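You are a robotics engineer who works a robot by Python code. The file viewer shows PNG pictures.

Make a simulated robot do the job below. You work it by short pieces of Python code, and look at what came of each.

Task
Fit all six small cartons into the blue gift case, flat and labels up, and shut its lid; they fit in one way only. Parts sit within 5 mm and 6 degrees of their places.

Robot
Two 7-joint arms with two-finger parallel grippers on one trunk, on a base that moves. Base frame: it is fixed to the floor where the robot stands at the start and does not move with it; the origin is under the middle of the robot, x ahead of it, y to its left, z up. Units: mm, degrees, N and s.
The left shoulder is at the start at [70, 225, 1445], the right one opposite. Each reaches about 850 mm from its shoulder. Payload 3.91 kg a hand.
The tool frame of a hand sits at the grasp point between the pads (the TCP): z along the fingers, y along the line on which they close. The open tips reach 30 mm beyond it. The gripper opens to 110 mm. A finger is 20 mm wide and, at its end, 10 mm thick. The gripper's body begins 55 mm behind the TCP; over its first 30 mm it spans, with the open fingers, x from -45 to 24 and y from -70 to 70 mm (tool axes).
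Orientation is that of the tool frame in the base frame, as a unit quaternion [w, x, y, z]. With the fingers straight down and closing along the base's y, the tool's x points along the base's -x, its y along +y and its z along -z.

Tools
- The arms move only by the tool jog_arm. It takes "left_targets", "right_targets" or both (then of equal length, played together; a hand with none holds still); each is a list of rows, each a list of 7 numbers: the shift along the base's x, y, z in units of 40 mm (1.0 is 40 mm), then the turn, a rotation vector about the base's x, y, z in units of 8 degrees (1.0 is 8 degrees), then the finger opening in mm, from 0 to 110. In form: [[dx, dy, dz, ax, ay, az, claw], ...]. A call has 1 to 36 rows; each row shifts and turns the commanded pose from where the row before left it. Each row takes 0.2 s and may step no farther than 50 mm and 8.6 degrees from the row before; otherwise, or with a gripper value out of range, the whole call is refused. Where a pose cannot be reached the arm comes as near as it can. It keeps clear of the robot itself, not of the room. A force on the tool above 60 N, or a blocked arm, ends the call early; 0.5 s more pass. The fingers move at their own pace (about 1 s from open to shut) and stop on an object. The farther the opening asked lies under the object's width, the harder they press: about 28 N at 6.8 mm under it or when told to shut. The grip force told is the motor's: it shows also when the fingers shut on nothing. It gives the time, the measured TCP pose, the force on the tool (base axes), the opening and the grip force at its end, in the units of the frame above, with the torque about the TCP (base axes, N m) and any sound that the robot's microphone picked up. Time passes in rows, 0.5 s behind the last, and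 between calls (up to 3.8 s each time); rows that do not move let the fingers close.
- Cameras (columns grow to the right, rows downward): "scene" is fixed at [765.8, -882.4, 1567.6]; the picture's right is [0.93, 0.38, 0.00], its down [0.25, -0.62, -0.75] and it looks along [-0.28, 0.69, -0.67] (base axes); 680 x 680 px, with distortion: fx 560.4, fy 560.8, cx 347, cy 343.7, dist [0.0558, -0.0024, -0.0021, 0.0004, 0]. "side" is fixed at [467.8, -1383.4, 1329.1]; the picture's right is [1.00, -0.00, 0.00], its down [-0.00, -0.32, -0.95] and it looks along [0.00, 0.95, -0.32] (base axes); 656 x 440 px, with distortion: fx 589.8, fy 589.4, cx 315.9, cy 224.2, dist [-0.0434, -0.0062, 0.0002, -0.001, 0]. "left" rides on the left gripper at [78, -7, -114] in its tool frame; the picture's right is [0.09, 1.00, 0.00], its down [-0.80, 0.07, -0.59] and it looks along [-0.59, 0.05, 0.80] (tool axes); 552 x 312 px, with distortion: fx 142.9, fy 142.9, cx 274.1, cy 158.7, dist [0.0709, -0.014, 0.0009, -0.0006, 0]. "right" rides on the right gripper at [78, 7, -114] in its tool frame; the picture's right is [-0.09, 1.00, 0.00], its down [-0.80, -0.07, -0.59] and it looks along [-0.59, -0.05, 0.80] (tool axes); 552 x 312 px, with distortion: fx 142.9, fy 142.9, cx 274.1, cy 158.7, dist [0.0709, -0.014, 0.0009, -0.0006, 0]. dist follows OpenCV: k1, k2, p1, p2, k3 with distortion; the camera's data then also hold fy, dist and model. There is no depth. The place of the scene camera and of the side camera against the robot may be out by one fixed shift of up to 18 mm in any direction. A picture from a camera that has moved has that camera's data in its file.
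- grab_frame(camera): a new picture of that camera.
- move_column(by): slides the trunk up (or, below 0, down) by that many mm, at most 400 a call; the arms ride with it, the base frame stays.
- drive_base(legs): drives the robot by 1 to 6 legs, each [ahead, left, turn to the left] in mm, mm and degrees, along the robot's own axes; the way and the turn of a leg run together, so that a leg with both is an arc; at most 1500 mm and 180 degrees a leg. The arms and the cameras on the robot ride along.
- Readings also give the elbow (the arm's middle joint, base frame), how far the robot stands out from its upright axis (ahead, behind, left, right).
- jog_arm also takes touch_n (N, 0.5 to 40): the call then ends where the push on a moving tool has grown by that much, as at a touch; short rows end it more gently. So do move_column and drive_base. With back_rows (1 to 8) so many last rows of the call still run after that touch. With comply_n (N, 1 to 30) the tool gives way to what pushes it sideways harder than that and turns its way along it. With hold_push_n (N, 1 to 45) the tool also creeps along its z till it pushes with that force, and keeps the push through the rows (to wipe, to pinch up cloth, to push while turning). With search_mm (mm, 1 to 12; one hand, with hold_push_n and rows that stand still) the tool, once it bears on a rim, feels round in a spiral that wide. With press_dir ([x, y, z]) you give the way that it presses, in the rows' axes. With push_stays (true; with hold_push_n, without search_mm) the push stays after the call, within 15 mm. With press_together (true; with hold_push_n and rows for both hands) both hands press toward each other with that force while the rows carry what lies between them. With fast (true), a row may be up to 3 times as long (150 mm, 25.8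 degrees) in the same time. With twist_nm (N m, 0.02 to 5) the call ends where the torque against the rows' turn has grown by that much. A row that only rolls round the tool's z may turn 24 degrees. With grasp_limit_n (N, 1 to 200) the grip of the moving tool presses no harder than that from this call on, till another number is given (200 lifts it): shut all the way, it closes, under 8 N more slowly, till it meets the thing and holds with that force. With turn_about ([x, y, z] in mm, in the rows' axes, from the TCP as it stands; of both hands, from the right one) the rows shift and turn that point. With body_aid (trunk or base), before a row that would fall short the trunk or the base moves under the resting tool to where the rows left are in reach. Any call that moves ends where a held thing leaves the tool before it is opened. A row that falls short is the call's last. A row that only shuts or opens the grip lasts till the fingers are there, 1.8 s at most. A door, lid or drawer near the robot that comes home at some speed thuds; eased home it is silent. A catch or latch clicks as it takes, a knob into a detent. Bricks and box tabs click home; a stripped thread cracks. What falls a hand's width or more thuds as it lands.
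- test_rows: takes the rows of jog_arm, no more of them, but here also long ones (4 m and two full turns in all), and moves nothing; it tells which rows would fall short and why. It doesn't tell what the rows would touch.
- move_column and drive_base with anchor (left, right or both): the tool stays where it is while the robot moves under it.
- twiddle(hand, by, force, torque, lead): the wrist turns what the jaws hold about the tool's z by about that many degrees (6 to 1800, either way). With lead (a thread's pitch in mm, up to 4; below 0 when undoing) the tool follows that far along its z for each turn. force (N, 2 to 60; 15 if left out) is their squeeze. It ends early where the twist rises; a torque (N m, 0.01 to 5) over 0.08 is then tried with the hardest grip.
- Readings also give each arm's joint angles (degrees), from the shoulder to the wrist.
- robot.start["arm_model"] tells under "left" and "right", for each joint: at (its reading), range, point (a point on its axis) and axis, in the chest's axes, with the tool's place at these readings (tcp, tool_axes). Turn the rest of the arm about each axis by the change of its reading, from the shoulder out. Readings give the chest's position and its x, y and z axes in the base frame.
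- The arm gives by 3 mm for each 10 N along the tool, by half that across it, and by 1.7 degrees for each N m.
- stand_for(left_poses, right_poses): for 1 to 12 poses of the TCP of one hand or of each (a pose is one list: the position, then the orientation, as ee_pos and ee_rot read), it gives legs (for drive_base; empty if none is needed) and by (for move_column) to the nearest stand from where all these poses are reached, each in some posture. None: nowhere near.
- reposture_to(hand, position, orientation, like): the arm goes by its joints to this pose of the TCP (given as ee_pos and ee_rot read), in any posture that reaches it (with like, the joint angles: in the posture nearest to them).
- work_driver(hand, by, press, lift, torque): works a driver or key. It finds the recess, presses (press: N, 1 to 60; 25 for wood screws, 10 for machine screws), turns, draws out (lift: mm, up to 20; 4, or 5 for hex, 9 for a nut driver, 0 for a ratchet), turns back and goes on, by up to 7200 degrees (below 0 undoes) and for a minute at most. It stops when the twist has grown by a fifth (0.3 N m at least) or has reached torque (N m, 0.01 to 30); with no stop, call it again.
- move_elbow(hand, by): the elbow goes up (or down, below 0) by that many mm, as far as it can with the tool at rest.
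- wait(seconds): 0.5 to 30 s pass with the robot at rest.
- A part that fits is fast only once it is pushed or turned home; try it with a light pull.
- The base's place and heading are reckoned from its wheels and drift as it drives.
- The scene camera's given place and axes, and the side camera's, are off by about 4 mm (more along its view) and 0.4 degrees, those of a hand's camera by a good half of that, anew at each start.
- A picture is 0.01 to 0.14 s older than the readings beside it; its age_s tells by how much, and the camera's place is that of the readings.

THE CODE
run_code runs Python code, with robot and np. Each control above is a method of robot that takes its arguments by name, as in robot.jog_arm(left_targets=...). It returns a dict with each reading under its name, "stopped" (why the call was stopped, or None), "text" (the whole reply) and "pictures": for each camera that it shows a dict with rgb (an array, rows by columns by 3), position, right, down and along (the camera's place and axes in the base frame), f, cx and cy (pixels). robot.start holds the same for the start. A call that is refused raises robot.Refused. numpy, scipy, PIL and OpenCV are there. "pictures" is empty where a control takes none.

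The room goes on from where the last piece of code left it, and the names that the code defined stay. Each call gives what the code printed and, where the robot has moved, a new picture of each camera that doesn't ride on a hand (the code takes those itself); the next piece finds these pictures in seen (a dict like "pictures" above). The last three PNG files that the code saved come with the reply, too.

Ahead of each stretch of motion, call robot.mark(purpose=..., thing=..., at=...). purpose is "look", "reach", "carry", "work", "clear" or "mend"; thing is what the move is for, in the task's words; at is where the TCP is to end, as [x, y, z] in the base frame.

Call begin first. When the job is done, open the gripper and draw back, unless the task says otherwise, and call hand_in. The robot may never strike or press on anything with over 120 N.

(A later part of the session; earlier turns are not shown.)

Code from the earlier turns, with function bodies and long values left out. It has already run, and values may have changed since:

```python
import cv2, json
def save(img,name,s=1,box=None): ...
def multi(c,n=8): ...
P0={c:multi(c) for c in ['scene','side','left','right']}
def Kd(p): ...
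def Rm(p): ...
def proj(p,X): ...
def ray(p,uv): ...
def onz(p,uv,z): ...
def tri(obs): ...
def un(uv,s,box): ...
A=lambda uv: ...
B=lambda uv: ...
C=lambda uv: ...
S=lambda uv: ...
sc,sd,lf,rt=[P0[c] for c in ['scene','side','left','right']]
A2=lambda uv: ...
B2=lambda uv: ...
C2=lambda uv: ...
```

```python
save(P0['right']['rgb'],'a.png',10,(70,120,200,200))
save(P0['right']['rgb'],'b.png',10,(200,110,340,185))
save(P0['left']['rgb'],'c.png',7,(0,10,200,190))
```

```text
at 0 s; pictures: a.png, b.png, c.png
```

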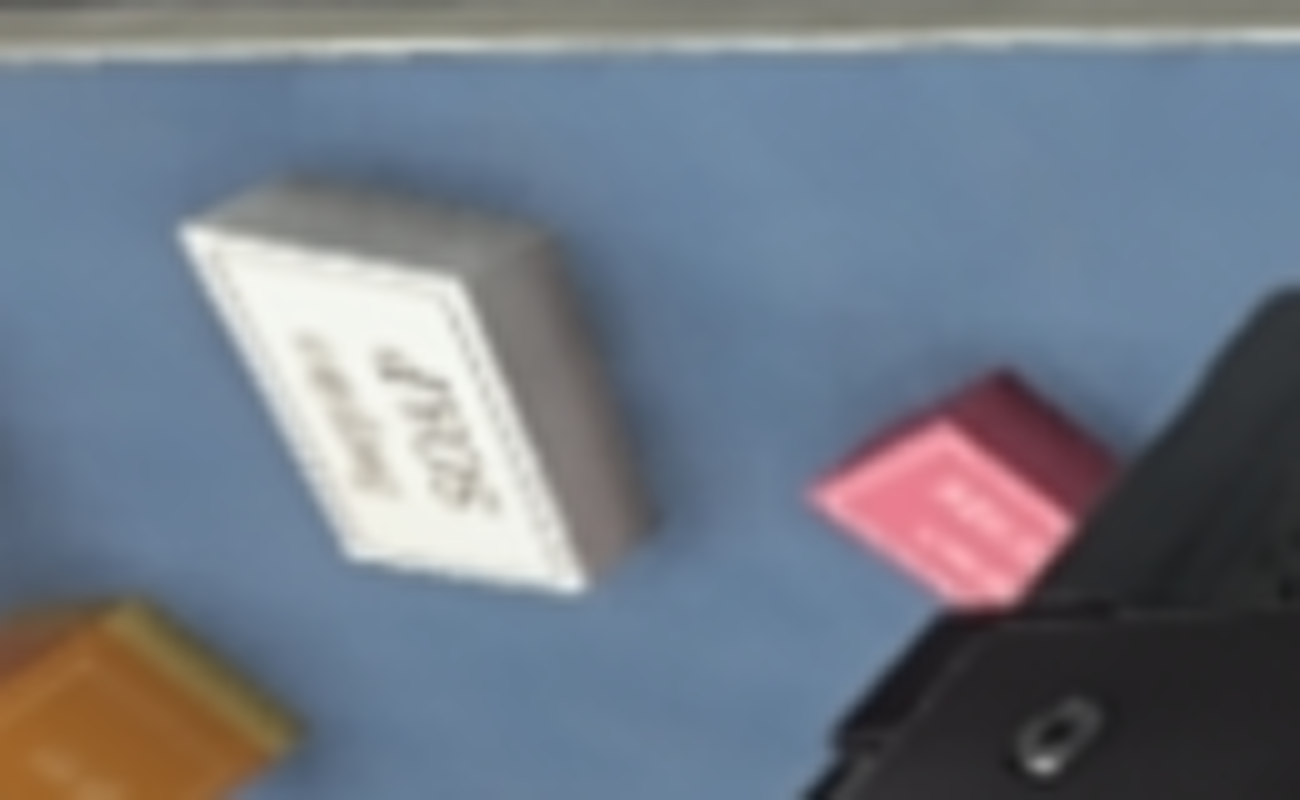

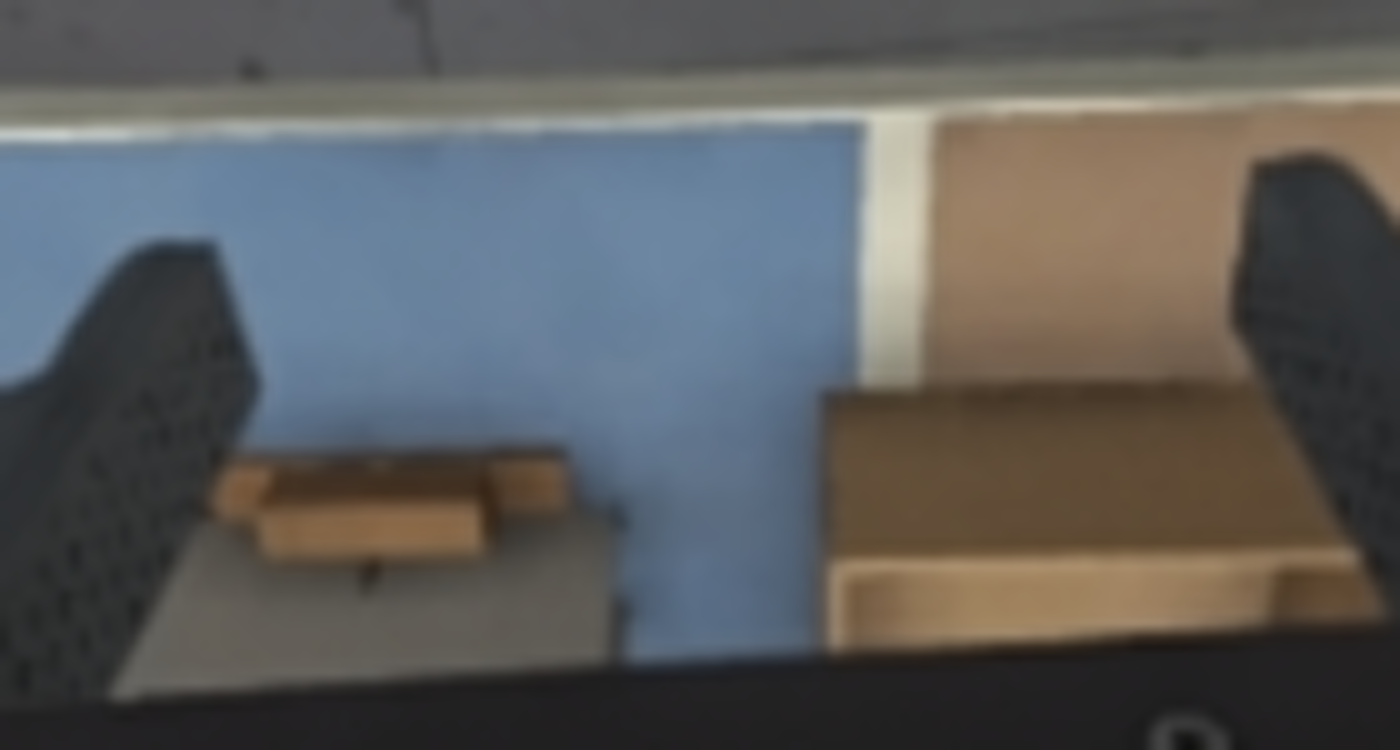

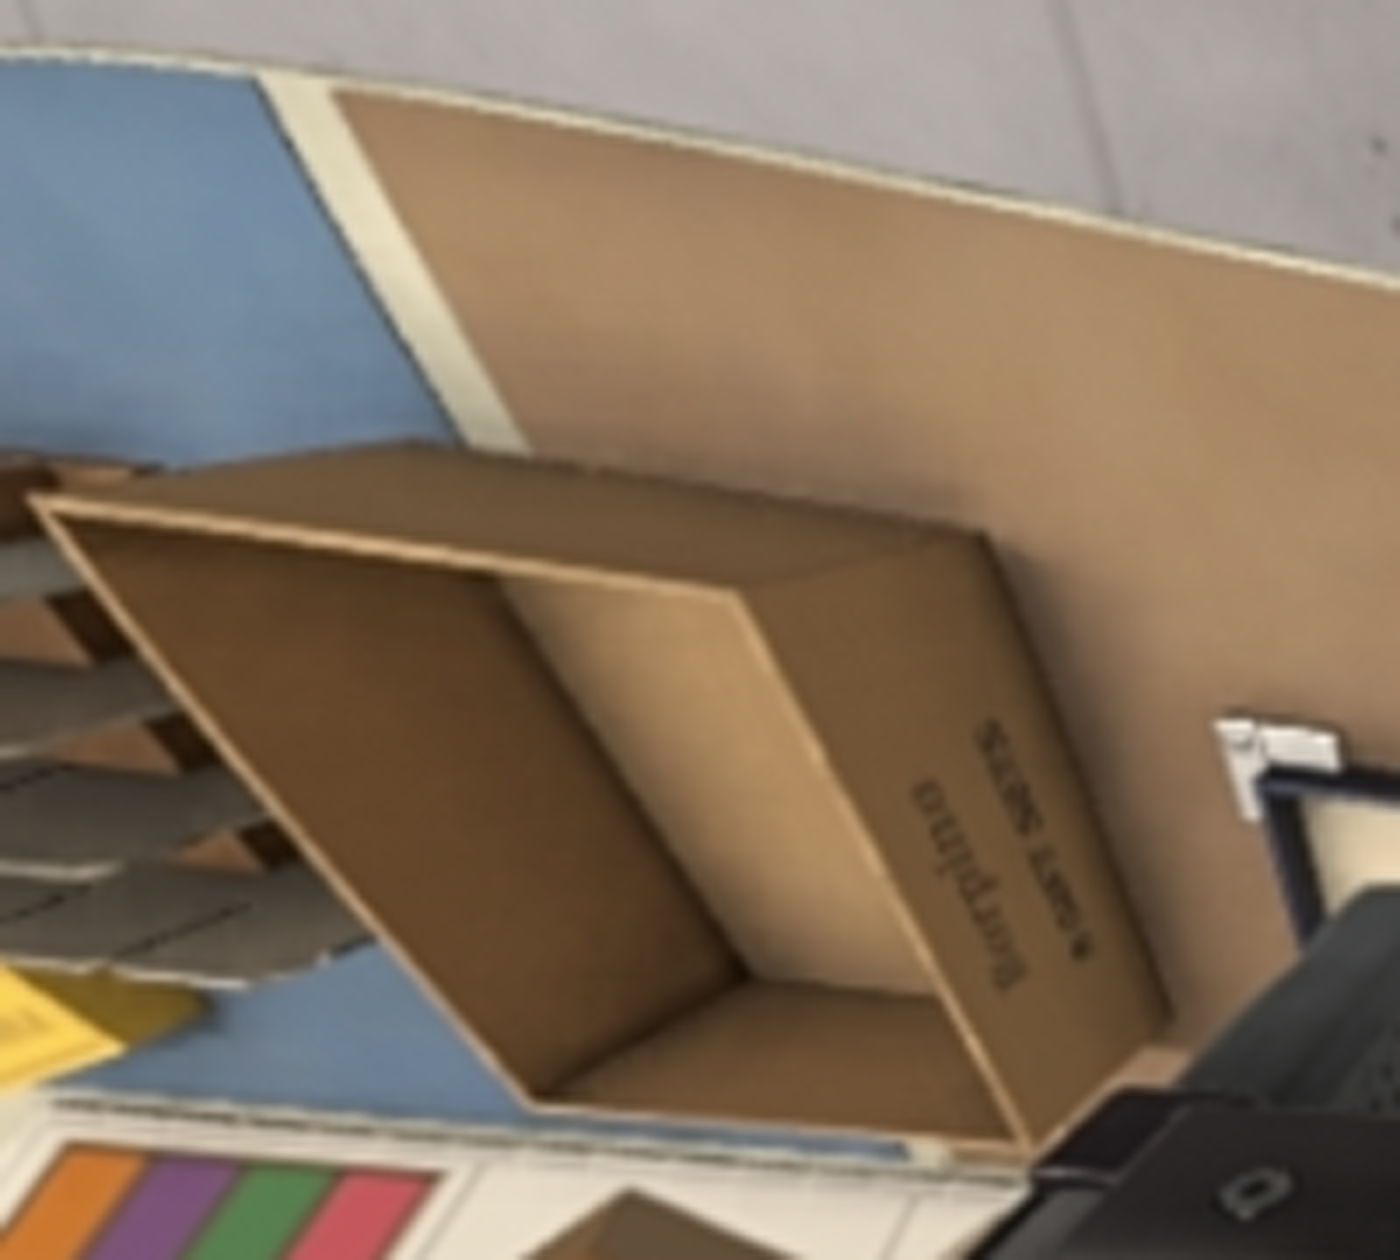

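```python
save(P0['scene']['rgb'],'a.png',8,(330,270,490,390))
save(P0['scene']['rgb'],'b.png',7,(260,130,460,290))
save(P0['side']['rgb'],'c.png',8,(240,110,400,270))
```

```text
at 0 s; pictures: a.png, b.png, c.png
```

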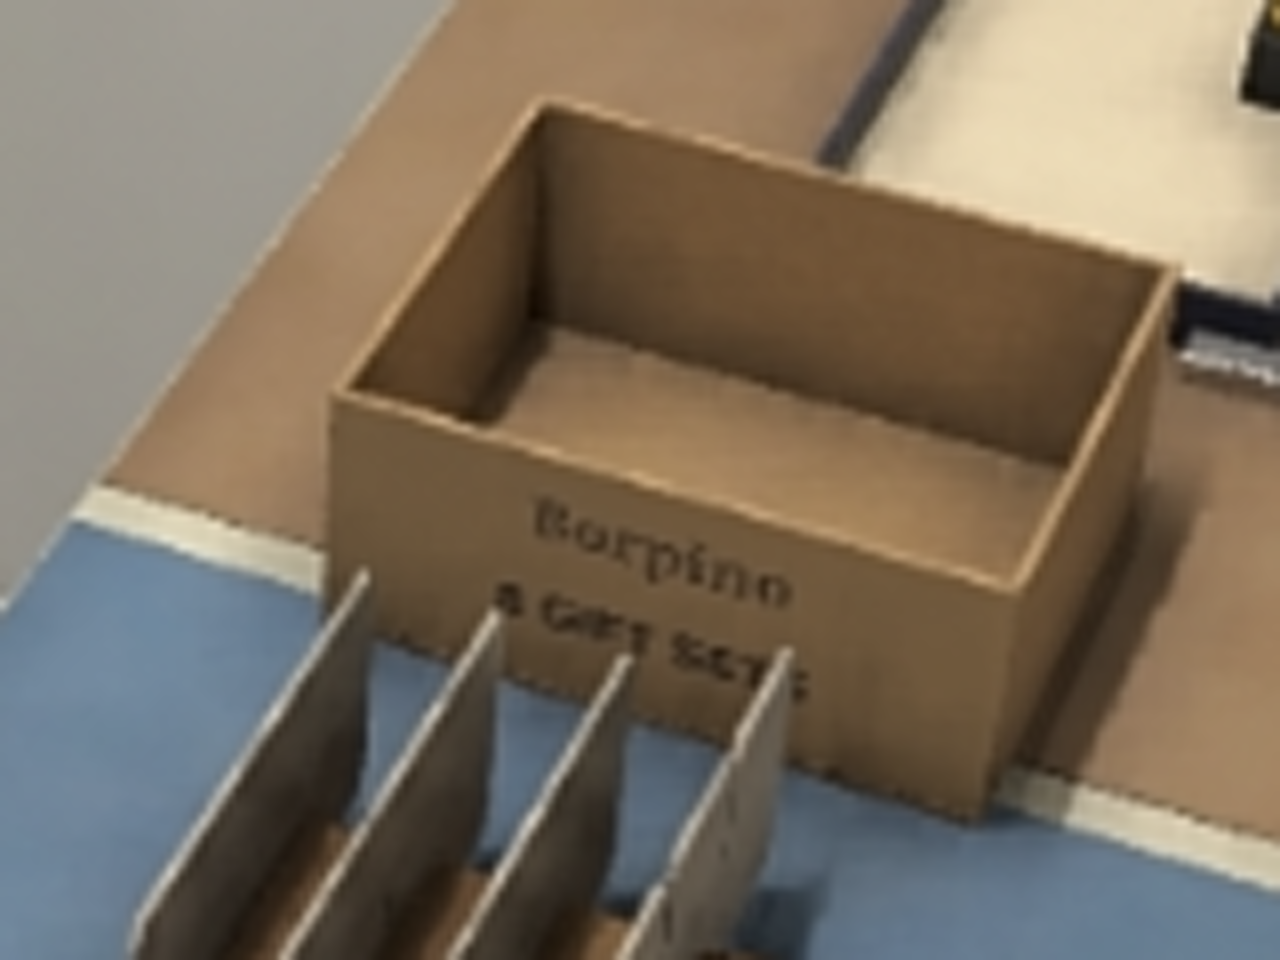

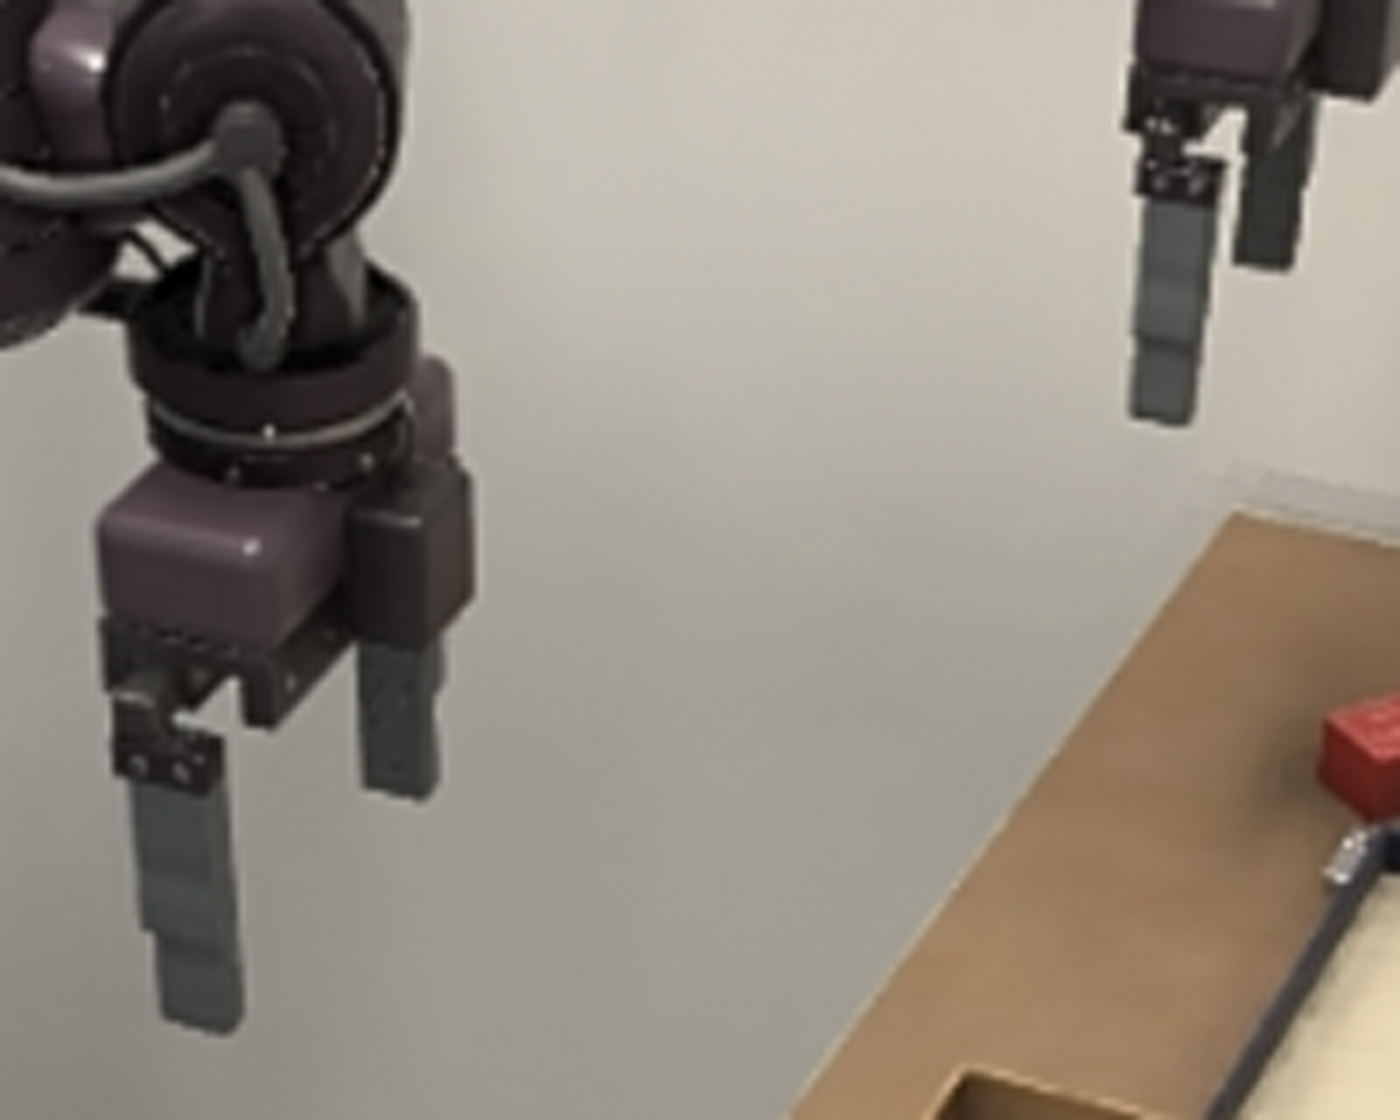

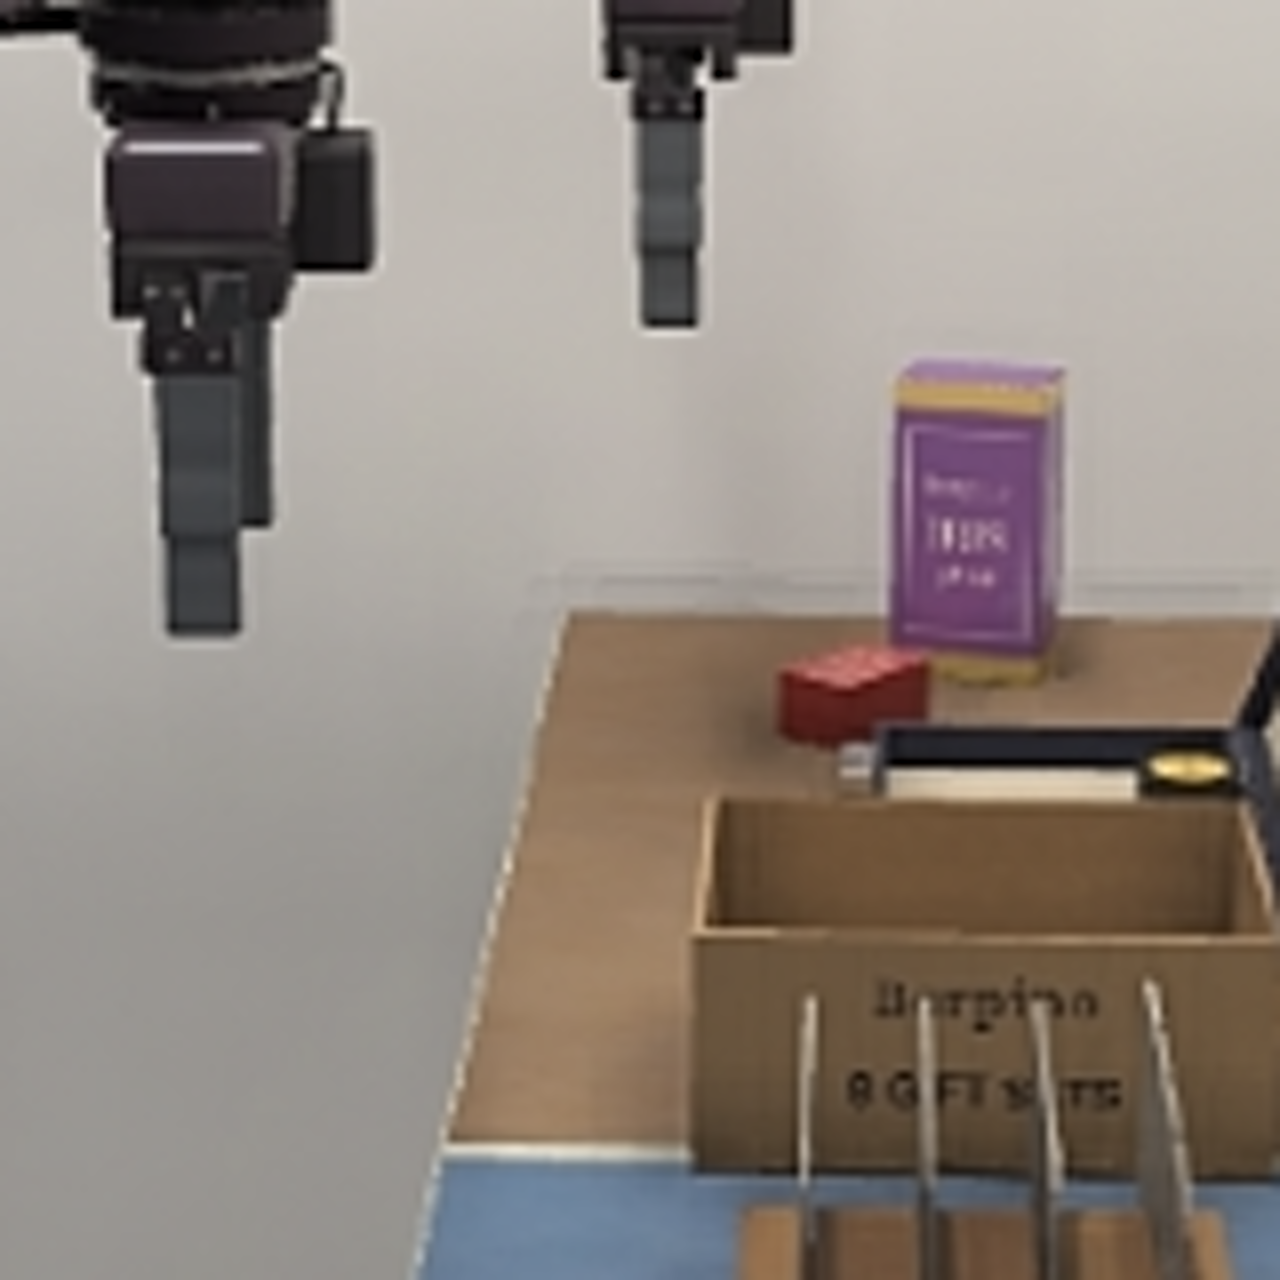

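```python
from scipy.optimize import least_squares
from scipy.spatial.transform import Rotation as Rot
RA=lambda uv:un(uv,10,(70,120)); RB=lambda uv:un(uv,10,(200,110)); LC=lambda uv:un(uv,7,(0,10))
SA=lambda uv:un(uv,8,(330,270)); SB=lambda uv:un(uv,7,(260,130)); DC=lambda uv:un(uv,8,(240,110))
pts={
'w1':dict(scene=A((201,345)),side=B((108,984)),right=RA((463,278))),
'w2':dict(scene=A((391,521)),side=B((404,1040)),right=RA((590,595))),
'w3':dict(scene=A((279,622)),side=B((352,1117)),right=RA((347,558))),
'w4':dict(scene=A((90,435)),side=B((52,1053)),right=RA((175,225))),
'p1':dict(scene=A((415,214)),side=B((250,873)),right=RA((942,415))),
'p2':dict(scene=A((638,211)),side=B((459,831))),
'p3':dict(scene=A((642,324)),side=B((524,888))),
'p4':dict(scene=A((411,326)),side=B((308,933)),right=RA((805,495))),
'y1':dict(scene=A((844,175)),side=B((625,775))),
'y2':dict(scene=A((975,177)),side=B((738,755)),left=LC((128,1046))),
'y3':dict(scene=A((997,322)),side=B((834,829))),
'y4':dict(scene=A((853,323)),side=B((717,851))),
'b1':dict(scene=SA((333,396)),side=DC((695,936)),right=RB((830,562)),left=LC((28,495))),
'b2':dict(scene=SA((540,98)),side=DC((706,797)),right=RB((1358,548)),left=LC((738,594))),
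'b3':dict(scene=SA((1180,268)),side=DC((1243,801)),left=LC((1030,1152))),
'b4':dict(scene=SA((1020,594)),side=B((603,487)),left=LC((532,1108))),
'm1':dict(scene=SA((102,486)),side=DC((448,1143)),right=RB((935,118)),left=LC((332,91))),
'm2':dict(scene=SA((78,519)),side=DC((442,1160)),right=RB((863,123)),left=LC((256,77))),
'r1':dict(scene=A2((283,303)),left=C((1002,335)),right=C2((775,305))),
'r2':dict(scene=A2((215,250)),left=C((1095,262)),right=C2((937,228))),
'r3':dict(scene=A2((378,198)),left=C((1207,380)),right=C2((1005,308))),
'r4':dict(scene=A2((443,257)),left=C((1118,451)),right=C2((855,393))),
'f1':dict(scene=A2((290,447)),left=C((880,352))),
'f2':dict(left=C((843,640)),right=C2((327,578))),
'mc':dict(scene=SB((1237,512)),side=DC((570,611)),left=un((993,208),2.5,(0,0))),
}
known=[('scene',SB((200,1027)),[363.8,-93.4-62,986.5]),('scene',SB((398,795)),[363.8,-93.4+56,986]),('scene',SB((1160,423)),[494.4,319.9-62,986]),('scene',SB((1262,268)),[494.4,319.9+56,985.5]),
('side',DC((204,634)),[363.8,-93.4-60,986]),('side',DC((669,327)),[494.4,319.9-60,985])]
cams=['scene','side','left','right']
def adj(p,dt,dr):
    q=dict(p); q['position']=p['position']+dt
    R=Rot.from_rotvec(np.radians(dr)).as_matrix()
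    for k in ['right','down','along']: q[k]=R@p[k]
    return q
names=list(pts)
X0=np.array([tri([(P0[c],uv) for c,uv in pts[n].items()])[0] for n in names])
def mk(x):
    sh=x[:3]; cs={}
    for i,c in enumerate(cams):
        cs[c]=adj(P0[c],x[3+6*i:6+6*i]+(sh if i<2 else 0),x[6+6*i:9+6*i])
    return cs
def res(x):
    cs=mk(x); X=x[27:].reshape(-1,3); r=[x[:3]/10]
    for i in range(4):
        s=1 if i<2 else .55
        r+= [x[3+6*i:6+6*i]/(3*s), x[6+6*i:9+6*i]/(0.3*s)]
    for n,Xi in zip(names,X):
        for c,uv in pts[n].items(): r.append((proj(cs[c],Xi)[0]-uv)/0.35)
    for c,uv,Xi in known: r.append((proj(cs[c],Xi)[0]-uv)/0.6)
    # equal heights
    zt=[X[names.index(n),2] for n in names if n[0] in 'wpyr']
    r.append((np.array(zt)-np.mean(zt))/0.5)
    zt=[X[names.index(n),2] for n in names if n[0] in 'm']
    r.append((np.array(zt)-np.mean(zt))/0.5)
    return np.concatenate(r)
sol=least_squares(res,np.r_[np.zeros(27),X0.ravel()],loss='soft_l1')
CS=mk(sol.x); print(sol.x[:3]); print(np.round(sol.x[3:27].reshape(4,6),2).tolist(), sol.cost)
XP=dict(zip(names,sol.x[27:].reshape(-1,3)))
for n in names: print(n,XP[n],[ (c,np.round(proj(CS[c],XP[n])[0]-uv,1).tolist()) for c,uv in pts[n].items()])
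for c,uv,Xi in known: print(proj(CS[c],Xi)[0]-uv)
for k in 'wpyr':
    Q=np.array([XP[k+str(i)] for i in range(1,5)])
    print(k,Q.mean(0),[round(np.linalg.norm(Q[i]-Q[(i+1)%4]),1) for i in range(4)],[round(np.degrees(np.arctan2(*(Q[(i+1)%4]-Q[i])[[1,0]])),1) for i in range(4)])
```

```text
[ 2.3  2.2 -7.6]
[[0.51, 0.28, -0.75, 0.1, -0.15, -0.11], [-0.31, -0.09, 0.18, 0.02, 0.07, -0.06], [1.01, 0.29, -0.98, 0.07, -0.17, 0.03], [3.01, 0.18, 1.68, -0.03, -0.07, 0.16]] 57.029320226768
w1 [ 446.2 -474.4  827.2] [('scene', [0.1, -0.3]), ('side', [0.1, 0.1]), ('right', [-0.3, 0.1])]
w2 [ 545.6 -513.4  827.4] [('scene', [0.1, -0.0]), ('side', [0.1, -0.0]), ('right', [-0.3, -0.2])]
w3 [ 526.1 -562.2  827.7] [('scene', [-0.4, 0.1]), ('side', [0.4, -0.1]), ('right', [0.3, -0.4])]
w4 [ 428.2 -524.   827.9] [('scene', [0.0, -0.1]), ('side', [-0.3, 0.6]), ('right', [0.1, 0.3])]
p1 [ 495.6 -389.1  827.5] [('scene', [0.1, 0.2]), ('side', [-0.9, -0.1]), ('right', [0.1, 0.5])]
p2 [ 578.1 -353.7  827.5] [('scene', [0.1, 0.1]), ('side', [-0.2, -0.1])]
p3 [ 598.4 -402.7  827.5] [('scene', [-0.1, -0.1]), ('side', [0.2, 0.1])]
p4 [ 516.8 -437.2  827.5] [('scene', [0.1, -0.0]), ('side', [-0.0, 0.0]), ('right', [-0.1, -0.0])]
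y1 [ 649.3 -304.6  827.7] [('scene', [0.1, -0.0]), ('side', [-0.1, 0.2])]
y2 [ 698.5 -285.1  827.5] [('scene', [-0.2, -0.1]), ('side', [0.0, 0.2]), ('left', [0.0, 0.5])]
y3 [ 724.3 -349.9  827.3] [('scene', [-0.1, 0.1]), ('side', [0.1, -0.7])]
y4 [ 673.9 -371.8  827.5] [('scene', [0.2, 0.2]), ('side', [-0.5, -0.1])]
b1 [496.9 -83.4 875.7] [('scene', [-0.1, 0.0]), ('side', [-0.1, -0.1]), ('right', [-0.1, 0.1]), ('left', [0.1, 0.0])]
b2 [504.2  52.3 875.3] [('scene', [-0.1, 0.3]), ('side', [0.4, 0.1]), ('right', [7.6, 0.1]), ('left', [-0.1, -0.1])]
b3 [674.4  43.1 876.7] [('scene', [-0.1, -0.2]), ('side', [0.5, 0.0]), ('left', [-0.0, -0.2])]
b4 [667.6 -91.5 876.4] [('scene', [0.1, -0.0]), ('side', [-0.1, 0.2]), ('left', [-0.0, 0.1])]
m1 [423.6 -51.9 799.4] [('scene', [0.1, -0.1]), ('side', [0.1, -0.3]), ('right', [-0.4, 0.1]), ('left', [0.1, -0.2])]
m2 [422.5 -68.  799.7] [('scene', [-0.4, 0.2]), ('side', [0.2, -0.1]), ('right', [0.1, -0.3]), ('left', [0.0, 0.1])]
r1 [562.3 349.6 827.5] [('scene', [0.1, 0.0]), ('left', [-0.1, 0.0]), ('right', [0.0, -0.0])]
r2 [537.7 372.3 827.6] [('scene', [0.2, -0.5]), ('left', [0.1, -0.3]), ('right', [-0.3, -0.1])]
r3 [571.9 412.  827.4] [('scene', [-0.8, 0.5]), ('left', [0.1, 0.1]), ('right', [0.1, 1.1])]
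r4 [597.7 390.3 827.6] [('scene', [0.2, -0.1]), ('left', [-0.0, -0.0]), ('right', [-0.0, -0.2])]
f1 [578.1 314.7 806.2] [('scene', [0.9, -0.1]), ('left', [-0.1, -1.3])]
f2 [702.1 309.6 805.5] [('left', [-0.0, 0.1]), ('right', [0.0, -0.2])]
mc [455.3 561.8 799.5] [('scene', [-0.3, -0.0]), ('side', [-0.5, 0.2]), ('left', [0.0, 0.7])]
[ 0.5 -0.1]
[-0.2  0.5]
[ 0.2 -0.5]
[-0.2  0.1]
[ 0.4 -0.1]
[ 0.1 -0.1]
w [ 486.5 -518.5  827.6] [np.float64(106.8), np.float64(52.6), np.float64(105.0), np.float64(52.8)] [np.float64(-21.4), np.float64(-111.9), np.float64(158.7), np.float64(70.0)]
p [ 547.2 -395.7  827.5] [np.float64(89.8), np.float64(53.1), np.float64(88.5), np.float64(52.5)] [np.float64(23.2), np.float64(-67.6), np.float64(-157.1), np.float64(113.8)]
y [ 686.5 -327.8  827.5] [np.float64(52.9), np.float64(69.8), np.float64(54.9), np.float64(71.6)] [np.float64(21.6), np.float64(-68.3), np.float64(-156.6), np.float64(110.1)]
r [567.4 381.1 827.6] [np.float64(33.5), np.float64(52.3), np.float64(33.7), np.float64(54.0)] [np.float64(137.2), np.float64(49.3), np.float64(-40.0), np.float64(-131.0)]
at 0 s; pictures: none, as the robot has not moved
```

```python
del pts['b2']['right']
sol=least_squares(res,sol.x,loss='soft_l1')
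CS=mk(sol.x); print(sol.x[:3]); print(np.round(sol.x[3:27].reshape(4,6),2).tolist(), sol.cost)
XP=dict(zip(names,sol.x[27:].reshape(-1,3)))
for k in 'wpyr':
    Q=np.array([XP[k+str(i)] for i in range(1,5)])
    print(k,Q.mean(0),[round(float(np.linalg.norm(Q[i]-Q[(i+1)%4])),1) for i in range(4)],[round(float(np.degrees(np.arctan2(*(Q[(i+1)%4]-Q[i])[[1,0]]))),1) for i in range(4)])
print(XP['m1'],XP['mc'],XP['f1'],XP['f2'])
def ortho(p,z,x0,x1,y0,y1,s=5,grid=20):
    # image: up = +x, left = +y
    xs=np.arange(x1,x0,-1/s); ys=np.arange(y1,y0,-1/s)
    Y,X=np.meshgrid(ys,xs)
    W=np.stack([X,Y,np.full_like(X,z)],-1).reshape(-1,3)
    Xc=(W-p['position'])@Rm(p).T
    K,d=Kd(p); n=Xc[:,:2]/Xc[:,2:]; r2=(n**2).sum(1); a,b=n[:,0],n[:,1]
    k=1+d[0]*r2+d[1]*r2**2+d[4]*r2**3
    u=(a*k+2*d[2]*a*b+d[3]*(r2+2*a*a))*K[0,0]+K[0,2]; v=(b*k+d[2]*(r2+2*b*b)+2*d[3]*a*b)*K[1,1]+K[1,2]
    bad=(Xc[:,2]<=0)|(r2>5); u[bad]=-10
    im=cv2.remap(p['rgb'],u.reshape(X.shape).astype(np.float32),v.reshape(X.shape).astype(np.float32),cv2.INTER_CUBIC)
    im=np.ascontiguousarray(im)
    if grid:
        for x in np.arange(np.ceil(x0/grid)*grid,x1,grid):
            r=int(round((x1-x)*s)); cv2.putText(im,str(int(x)),(2,r+4),0,0.45,(255,0,0),1)
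            for y in np.arange(np.ceil(y0/grid)*grid,y1,grid):
                cv2.drawMarker(im,(int(round((y1-y)*s)),r),(255,0,0),0,7,1)
        for y in np.arange(np.ceil(y0/grid)*grid,y1,grid):
            cv2.putText(im,str(int(y)),(int((y1-y)*s)-14,12),0,0.45,(255,0,0),1)
    return im
save(ortho(CS['left'],805,540,740,80,350),'a.png')
save(ortho(CS['scene'],805,540,740,80,350),'b.png')
save(ortho(CS['scene'],828,740,1000,40,420,s=3.5),'c.png')
```

```text
[ 2.1  2.5 -7.8]
[[0.53, 0.37, -0.64, 0.1, -0.15, -0.11], [-0.34, -0.14, 0.07, 0.03, 0.08, -0.07], [1.18, 0.46, -1.16, 0.06, -0.13, 0.03], [2.99, -0.17, 1.32, 0.0, -0.07, 0.18]] 35.445840668807705
w [ 486.4 -518.1  827.4] [106.8, 52.6, 105.0, 52.7] [-21.4, -111.9, 158.7, 70.0]
p [ 547.1 -395.4  827.4] [89.8, 53.1, 88.5, 52.5] [23.3, -67.6, -157.1, 113.8]
y [ 686.4 -327.5  827.4] [52.9, 69.7, 54.9, 71.6] [21.5, -68.3, -156.6, 110.1]
r [567.3 381.1 827.4] [33.5, 52.3, 33.7, 54.0] [137.2, 49.2, -40.1, -131.0]
[423.6 -51.8 799.3] [455.3 561.7 799.5] [578.  314.8 806.1] [702.1 309.6 805.2]
at 0 s; pictures: a.png, b.png, c.png
```

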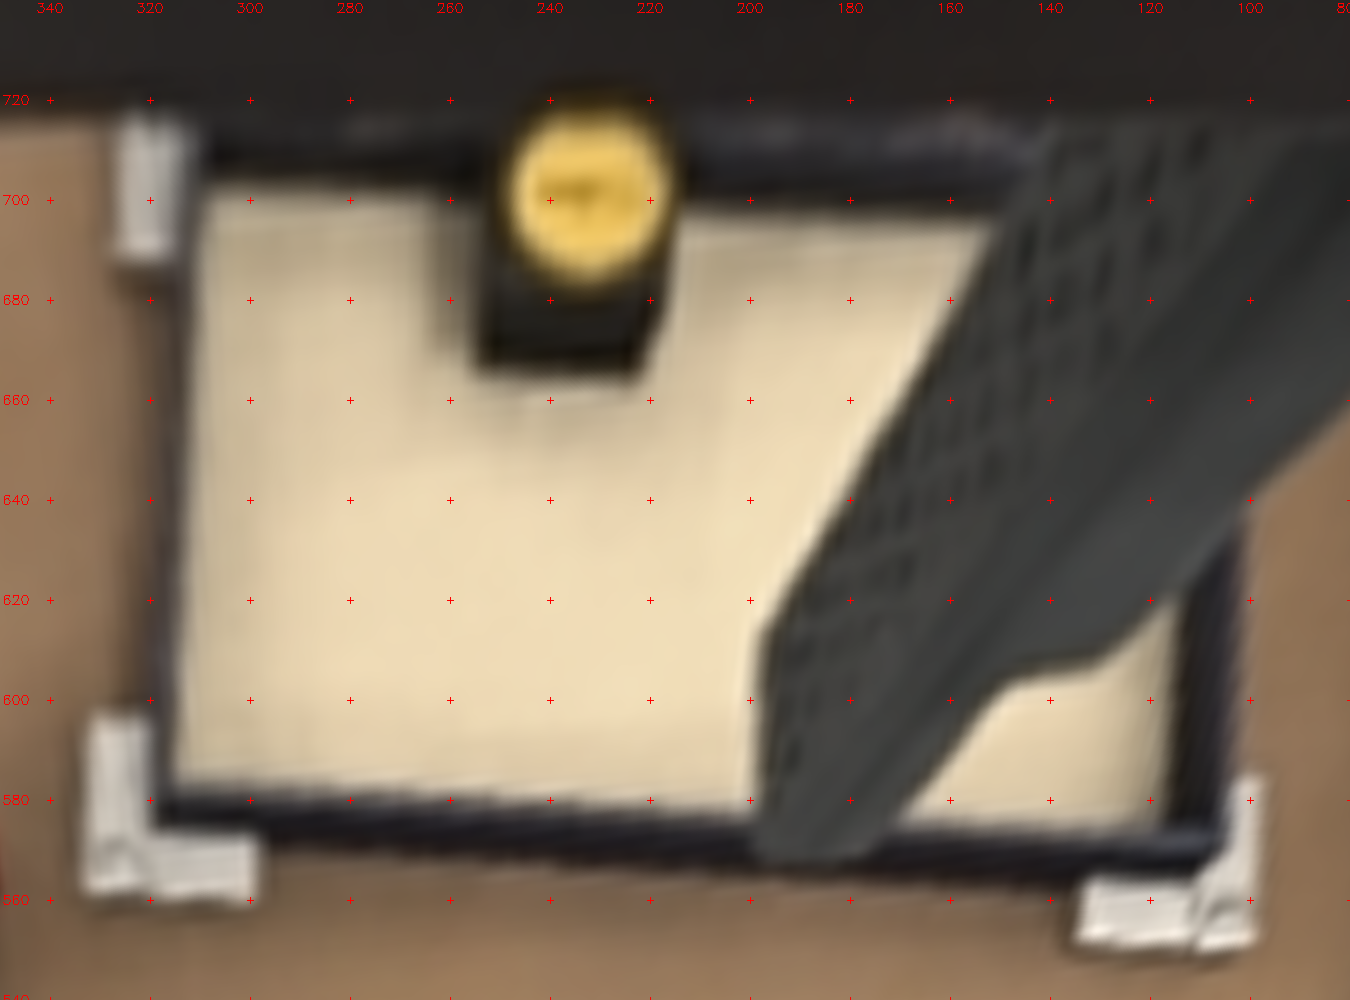

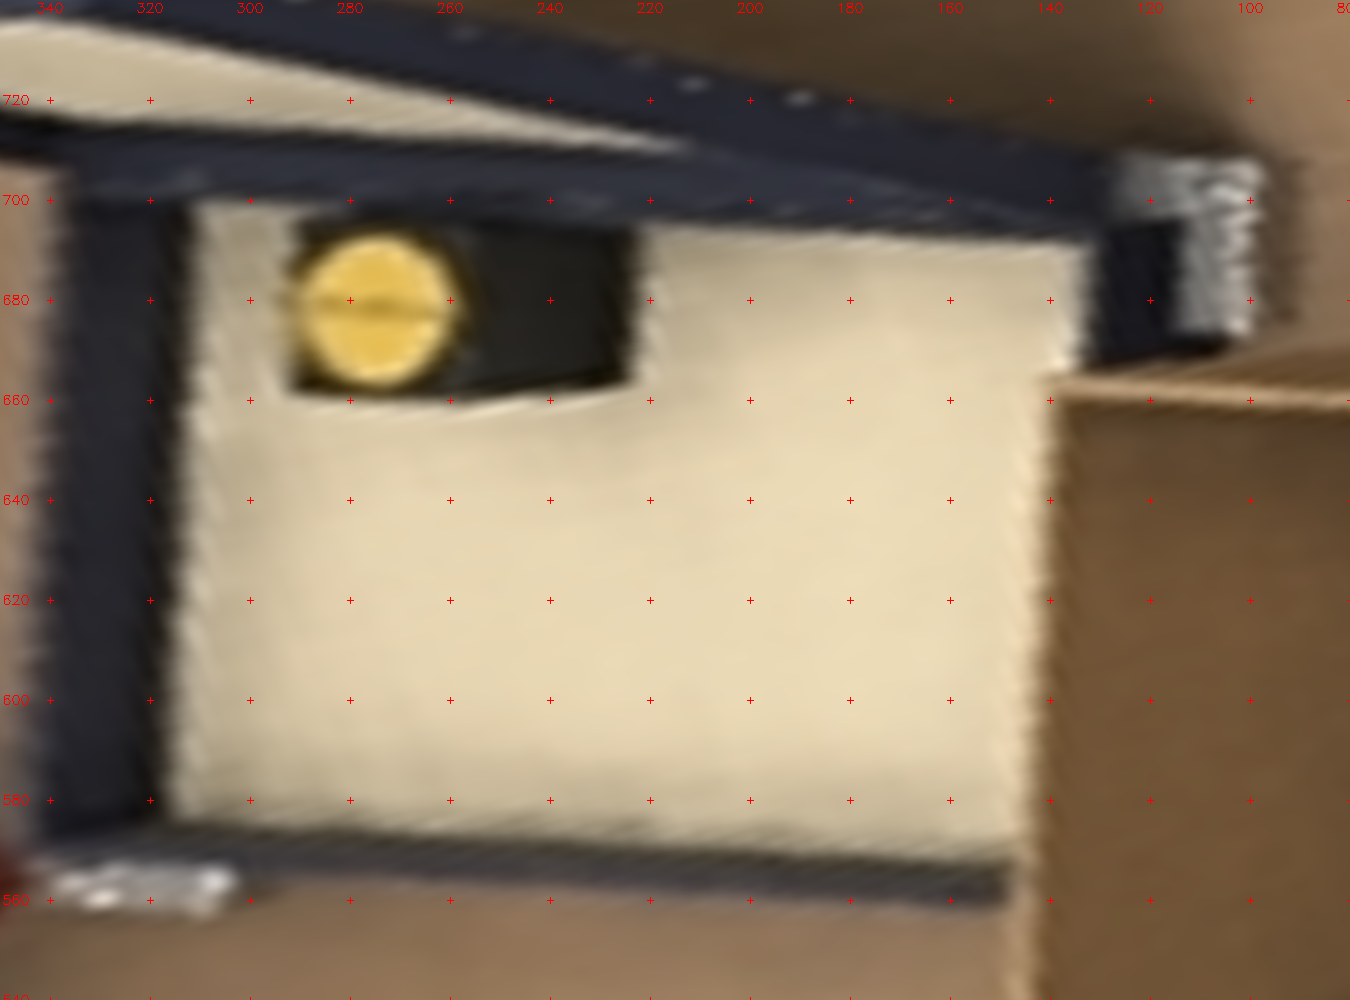

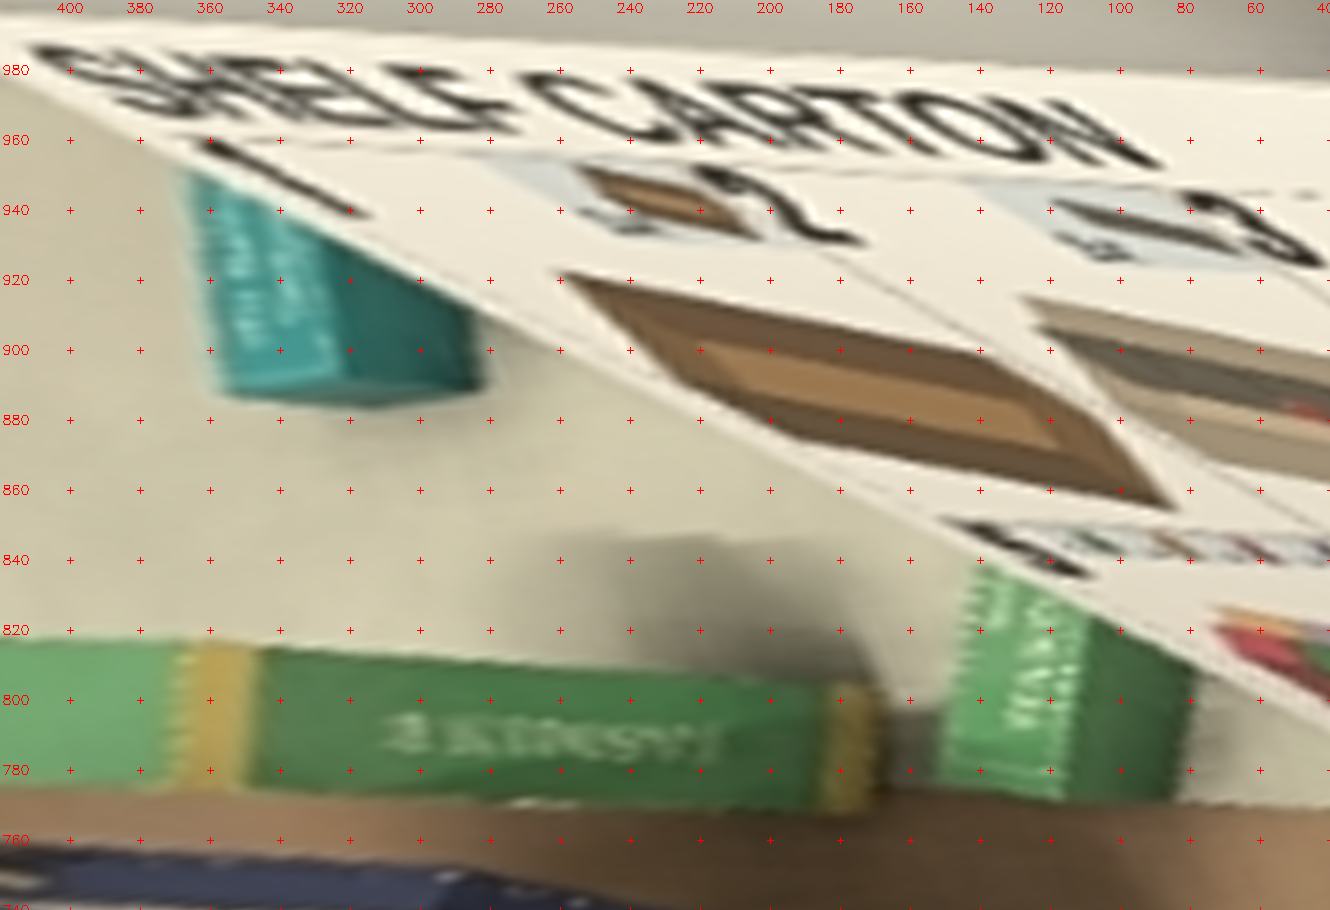

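```python
def solve(pieces,NR=7,NC=11,block=((5,3),(5,4),(6,3),(6,4))):
    g=np.full((NR,NC),'.'); 
    for b in block: g[b]='#'
    out=[]
    def rec(left):
        e=np.argwhere(g=='.')
        if len(e)==0: out.append(g.copy()); return
        r,c=e[0]
        for n in left:
            for h,w in {pieces[n],pieces[n][::-1]}:
                if r+h<=NR and c+w<=NC and (g[r:r+h,c:c+w]=='.').all():
                    g[r:r+h,c:c+w]=n; rec([m for m in left if m!=n]); g[r:r+h,c:c+w]='.'
    rec(list(pieces)); return out
for t,gr in [(4,7),(5,6),(6,5),(7,4)]:
    o=solve(dict(W=(3,6),P=(3,5),Y=(3,4),R=(2,3),T=(2,t),G=(2,gr)))
    print(t,gr,len(o))
    for s in o:
        print('\n'.join(''.join(r) for r in s[::-1])); print()
```

```text
4 7 1
YYY##TTTTGG
YYY##TTTTGG
YYYRRRPPPGG
YYYRRRPPPGG
WWWWWWPPPGG
WWWWWWPPPGG
WWWWWWPPPGG

5 6 9
YYY##GGGGGG
YYY##GGGGGG
YYYRRRPPPTT
YYYRRRPPPTT
WWWWWWPPPTT
WWWWWWPPPTT
WWWWWWPPPTT

YYY##GGGGGG
YYY##GGGGGG
YYYRRRTTTTT
YYYRRRTTTTT
WWWWWWPPPPP
WWWWWWPPPPP
WWWWWWPPPPP

YYY##GGGGGG
YYY##GGGGGG
YYYTTTTTRRR
YYYTTTTTRRR
WWWWWWPPPPP
WWWWWWPPPPP
WWWWWWPPPPP

YYY##GGGGGG
YYY##GGGGGG
YYYTTTTTPPP
YYYTTTTTPPP
WWWWWWRRPPP
WWWWWWRRPPP
WWWWWWRRPPP

YYY##GGGGGG
YYY##GGGGGG
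YYYRRRPPPPP
YYYRRRPPPPP
WWWWWWPPPPP
WWWWWWTTTTT
WWWWWWTTTTT

YYY##GGGGGG
YYY##GGGGGG
YYYRRRTTPPP
YYYRRRTTPPP
WWWWWWTTPPP
WWWWWWTTPPP
WWWWWWTTPPP

YYY##GGGGGG
YYY##GGGGGG
YYYRRRTTTTT
YYYRRRTTTTT
PPPPPWWWWWW
PPPPPWWWWWW
PPPPPWWWWWW

YYY##GGGGGG
YYY##GGGGGG
YYYTTTTTRRR
YYYTTTTTRRR
PPPPPWWWWWW
PPPPPWWWWWW
PPPPPWWWWWW

YYY##GGGGGG
YYY##GGGGGG
YYYTTTTTPPP
YYYTTTTTPPP
RRWWWWWWPPP
RRWWWWWWPPP
RRWWWWWWPPP

6 5 9
YYY##TTTTTT
YYY##TTTTTT
YYYRRRPPPGG
YYYRRRPPPGG
WWWWWWPPPGG
WWWWWWPPPGG
WWWWWWPPPGG

YYY##TTTTTT
YYY##TTTTTT
YYYRRRGGGGG
YYYRRRGGGGG
WWWWWWPPPPP
WWWWWWPPPPP
WWWWWWPPPPP

YYY##TTTTTT
YYY##TTTTTT
YYYGGGGGRRR
YYYGGGGGRRR
WWWWWWPPPPP
WWWWWWPPPPP
WWWWWWPPPPP

YYY##TTTTTT
YYY##TTTTTT
YYYGGGGGPPP
YYYGGGGGPPP
WWWWWWRRPPP
WWWWWWRRPPP
WWWWWWRRPPP

YYY##TTTTTT
YYY##TTTTTT
YYYRRRPPPPP
YYYRRRPPPPP
WWWWWWPPPPP
WWWWWWGGGGG
WWWWWWGGGGG

YYY##TTTTTT
YYY##TTTTTT
YYYRRRGGPPP
YYYRRRGGPPP
WWWWWWGGPPP
WWWWWWGGPPP
WWWWWWGGPPP

YYY##TTTTTT
YYY##TTTTTT
YYYRRRGGGGG
YYYRRRGGGGG
PPPPPWWWWWW
PPPPPWWWWWW
PPPPPWWWWWW

YYY##TTTTTT
YYY##TTTTTT
YYYGGGGGRRR
YYYGGGGGRRR
PPPPPWWWWWW
PPPPPWWWWWW
PPPPPWWWWWW

YYY##TTTTTT
YYY##TTTTTT
YYYGGGGGPPP
YYYGGGGGPPP
RRWWWWWWPPP
RRWWWWWWPPP
RRWWWWWWPPP

7 4 1
YYY##GGGGTT
YYY##GGGGTT
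YYYRRRPPPTT
YYYRRRPPPTT
WWWWWWPPPTT
WWWWWWPPPTT
WWWWWWPPPTT
at 0 s; pictures: none, as the robot has not moved
```

```python
sc,sd,lf,rt=[CS[c] for c in cams]
T=lambda *o:tri(list(o))
print('disc',T((sc,A2((638,604))),(lf,C((635,622))),(sd,DC((1190,768)))))
print('lid',T((sc,A2((1088,100))),(sd,B((663,150)))),T((sc,A2((957,558))),(sd,B((722,243)))),T((sc,A2((1137,128))),(sd,B((682,162)))))
print('iris',T((sc,S((330,102))),(sd,DC((896,383)))),T((sc,S((421,127))),(sd,DC((1053,386)))),T((sc,S((448,106))),(sd,DC((1066,368)))))
print('iris bot',onz(sc,A2([(448,212),(640,283),(700,228)]),800),onz(rt,C2([(852,435),(1055,288)]),800),onz(lf,C([(1230,530),(1280,458)]),800))
print('jas',T((sc,B2((540,113))),(sd,B((772,209)))),T((sc,B2((497,258))),(sd,B((788,237)))),onz(sc,B2([(155,680),(325,718)]),800))
print('sign',T((sc,S((998,372))),(sd,B((1113,42)))),T((sc,A((1038,462))),(sd,B((925,925)))),onz(sd,B((775,545)),802))
print('table back edge',onz(sc,[(600,560),(596,600),(585,675),(647,246)],800),onz(sd,[(567,318),(600,360),(650,425)],800))
print('legs',onz(rt,un([(447,237),(910,219)],2.5,(0,0)),0))
print('base',onz(rt,un([(700,98),(770,92),(630,55),(835,30)],2.5,(0,0)),230), onz(sc,[(293,393),(270,365),(190,510)],230))
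print('tall',T((sc,(160,566)),(sd,B((88,1005)))),T((sc,(202,593)),(sd,B((305,1016)))),T((sc,(239,611)),(sd,B((493,1018)))))
save(P0['side']['rgb'],'a.png',3,(0,0,400,440))
save(P0['scene']['rgb'],'b.png',2)
save(P0['right']['rgb'],'c.png',4,(100,0,480,150))
```

```text
disc (array([680.7, 238.9, 828.1]), [array([-0.1,  0.3]), array([0.1, 0.4]), array([-0.2,  0. ])])
lid (array([754.1, 308.3, 948.1]), [array([0.4, 0.4]), array([-0.4, -0.2])]) (array([754.5, 107.7, 942.5]), [array([0., 0.]), array([-0., -0.])]) (array([766.8, 315.5, 939.4]), [array([0.4, 0.4]), array([-0.4, -0.3])])
iris (array([587.2, 460.7, 921. ]), [array([0.1, 0.1]), array([-0.1, -0.1])]) (array([646.9, 438.5, 925. ]), [array([0.3, 0.3]), array([-0.3, -0.2])]) (array([656.1, 475.7, 923.8]), [array([0.1, 0.1]), array([-0.1, -0.1])])
iris bot [[586.5 463.3 800. ]
 [646.1 444.4 800. ]
 [656.2 481.2 800. ]] [[645.7 444.6 800. ]
 [586.4 462.2 800. ]] [[642.7 443.  800. ]
 [612.1 452.1 800. ]]
jas (array([812.7, 268. , 922. ]), [array([0.1, 0.1]), array([-0.1, -0.1])]) (array([810.8, 210.7, 919.7]), [array([0.1, 0.1]), array([-0.1, -0. ])]) [[768.4 210.4 800. ]
 [805.  210.1 800. ]]
sign (array([ 923.1,   23. , 1063.6]), [array([-0.4, -0.3]), array([0.3, 0.1])]) (array([ 752.4, -386.7,  803.2]), [array([-0., -0.]), array([0., 0.])]) [[776.7  33.6 802. ]]
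table back edge [[ 950.4 -377.1  800. ]
 [ 948.5 -437.8  800. ]
 [ 941.4 -536.7  800. ]
 [1001.   532.2  800. ]] [[ 944.9 -397.4  800. ]
 [ 940.4 -545.2  800. ]
 [ 934.4 -714.3  800. ]]
legs [[ 489.  -793.     0. ]
 [ 551.3  520.     0. ]]
base [[ 250.   -56.4  230. ]
 [ 253.8   74.5  230. ]
 [ 183.8 -177.5  230. ]
 [ 186.1  180.1  230. ]] [[ 137.4  216.7  230. ]
 [   6.7  304.6  230. ]
 [  73.6 -268.8  230. ]]
tall (array([ 445.5, -662. ,  923. ]), [array([-0.2, -0.2]), array([0.2, 0.1])]) (array([ 506.4, -669.7,  922.6]), [array([-1.2, -1.5]), array([1.4, 0.8])]) (array([ 556.6, -672.1,  923.7]), [array([-0.7, -0.9]), array([0.8, 0.5])])
at 0 s; pictures: a.png, b.png, c.png
```

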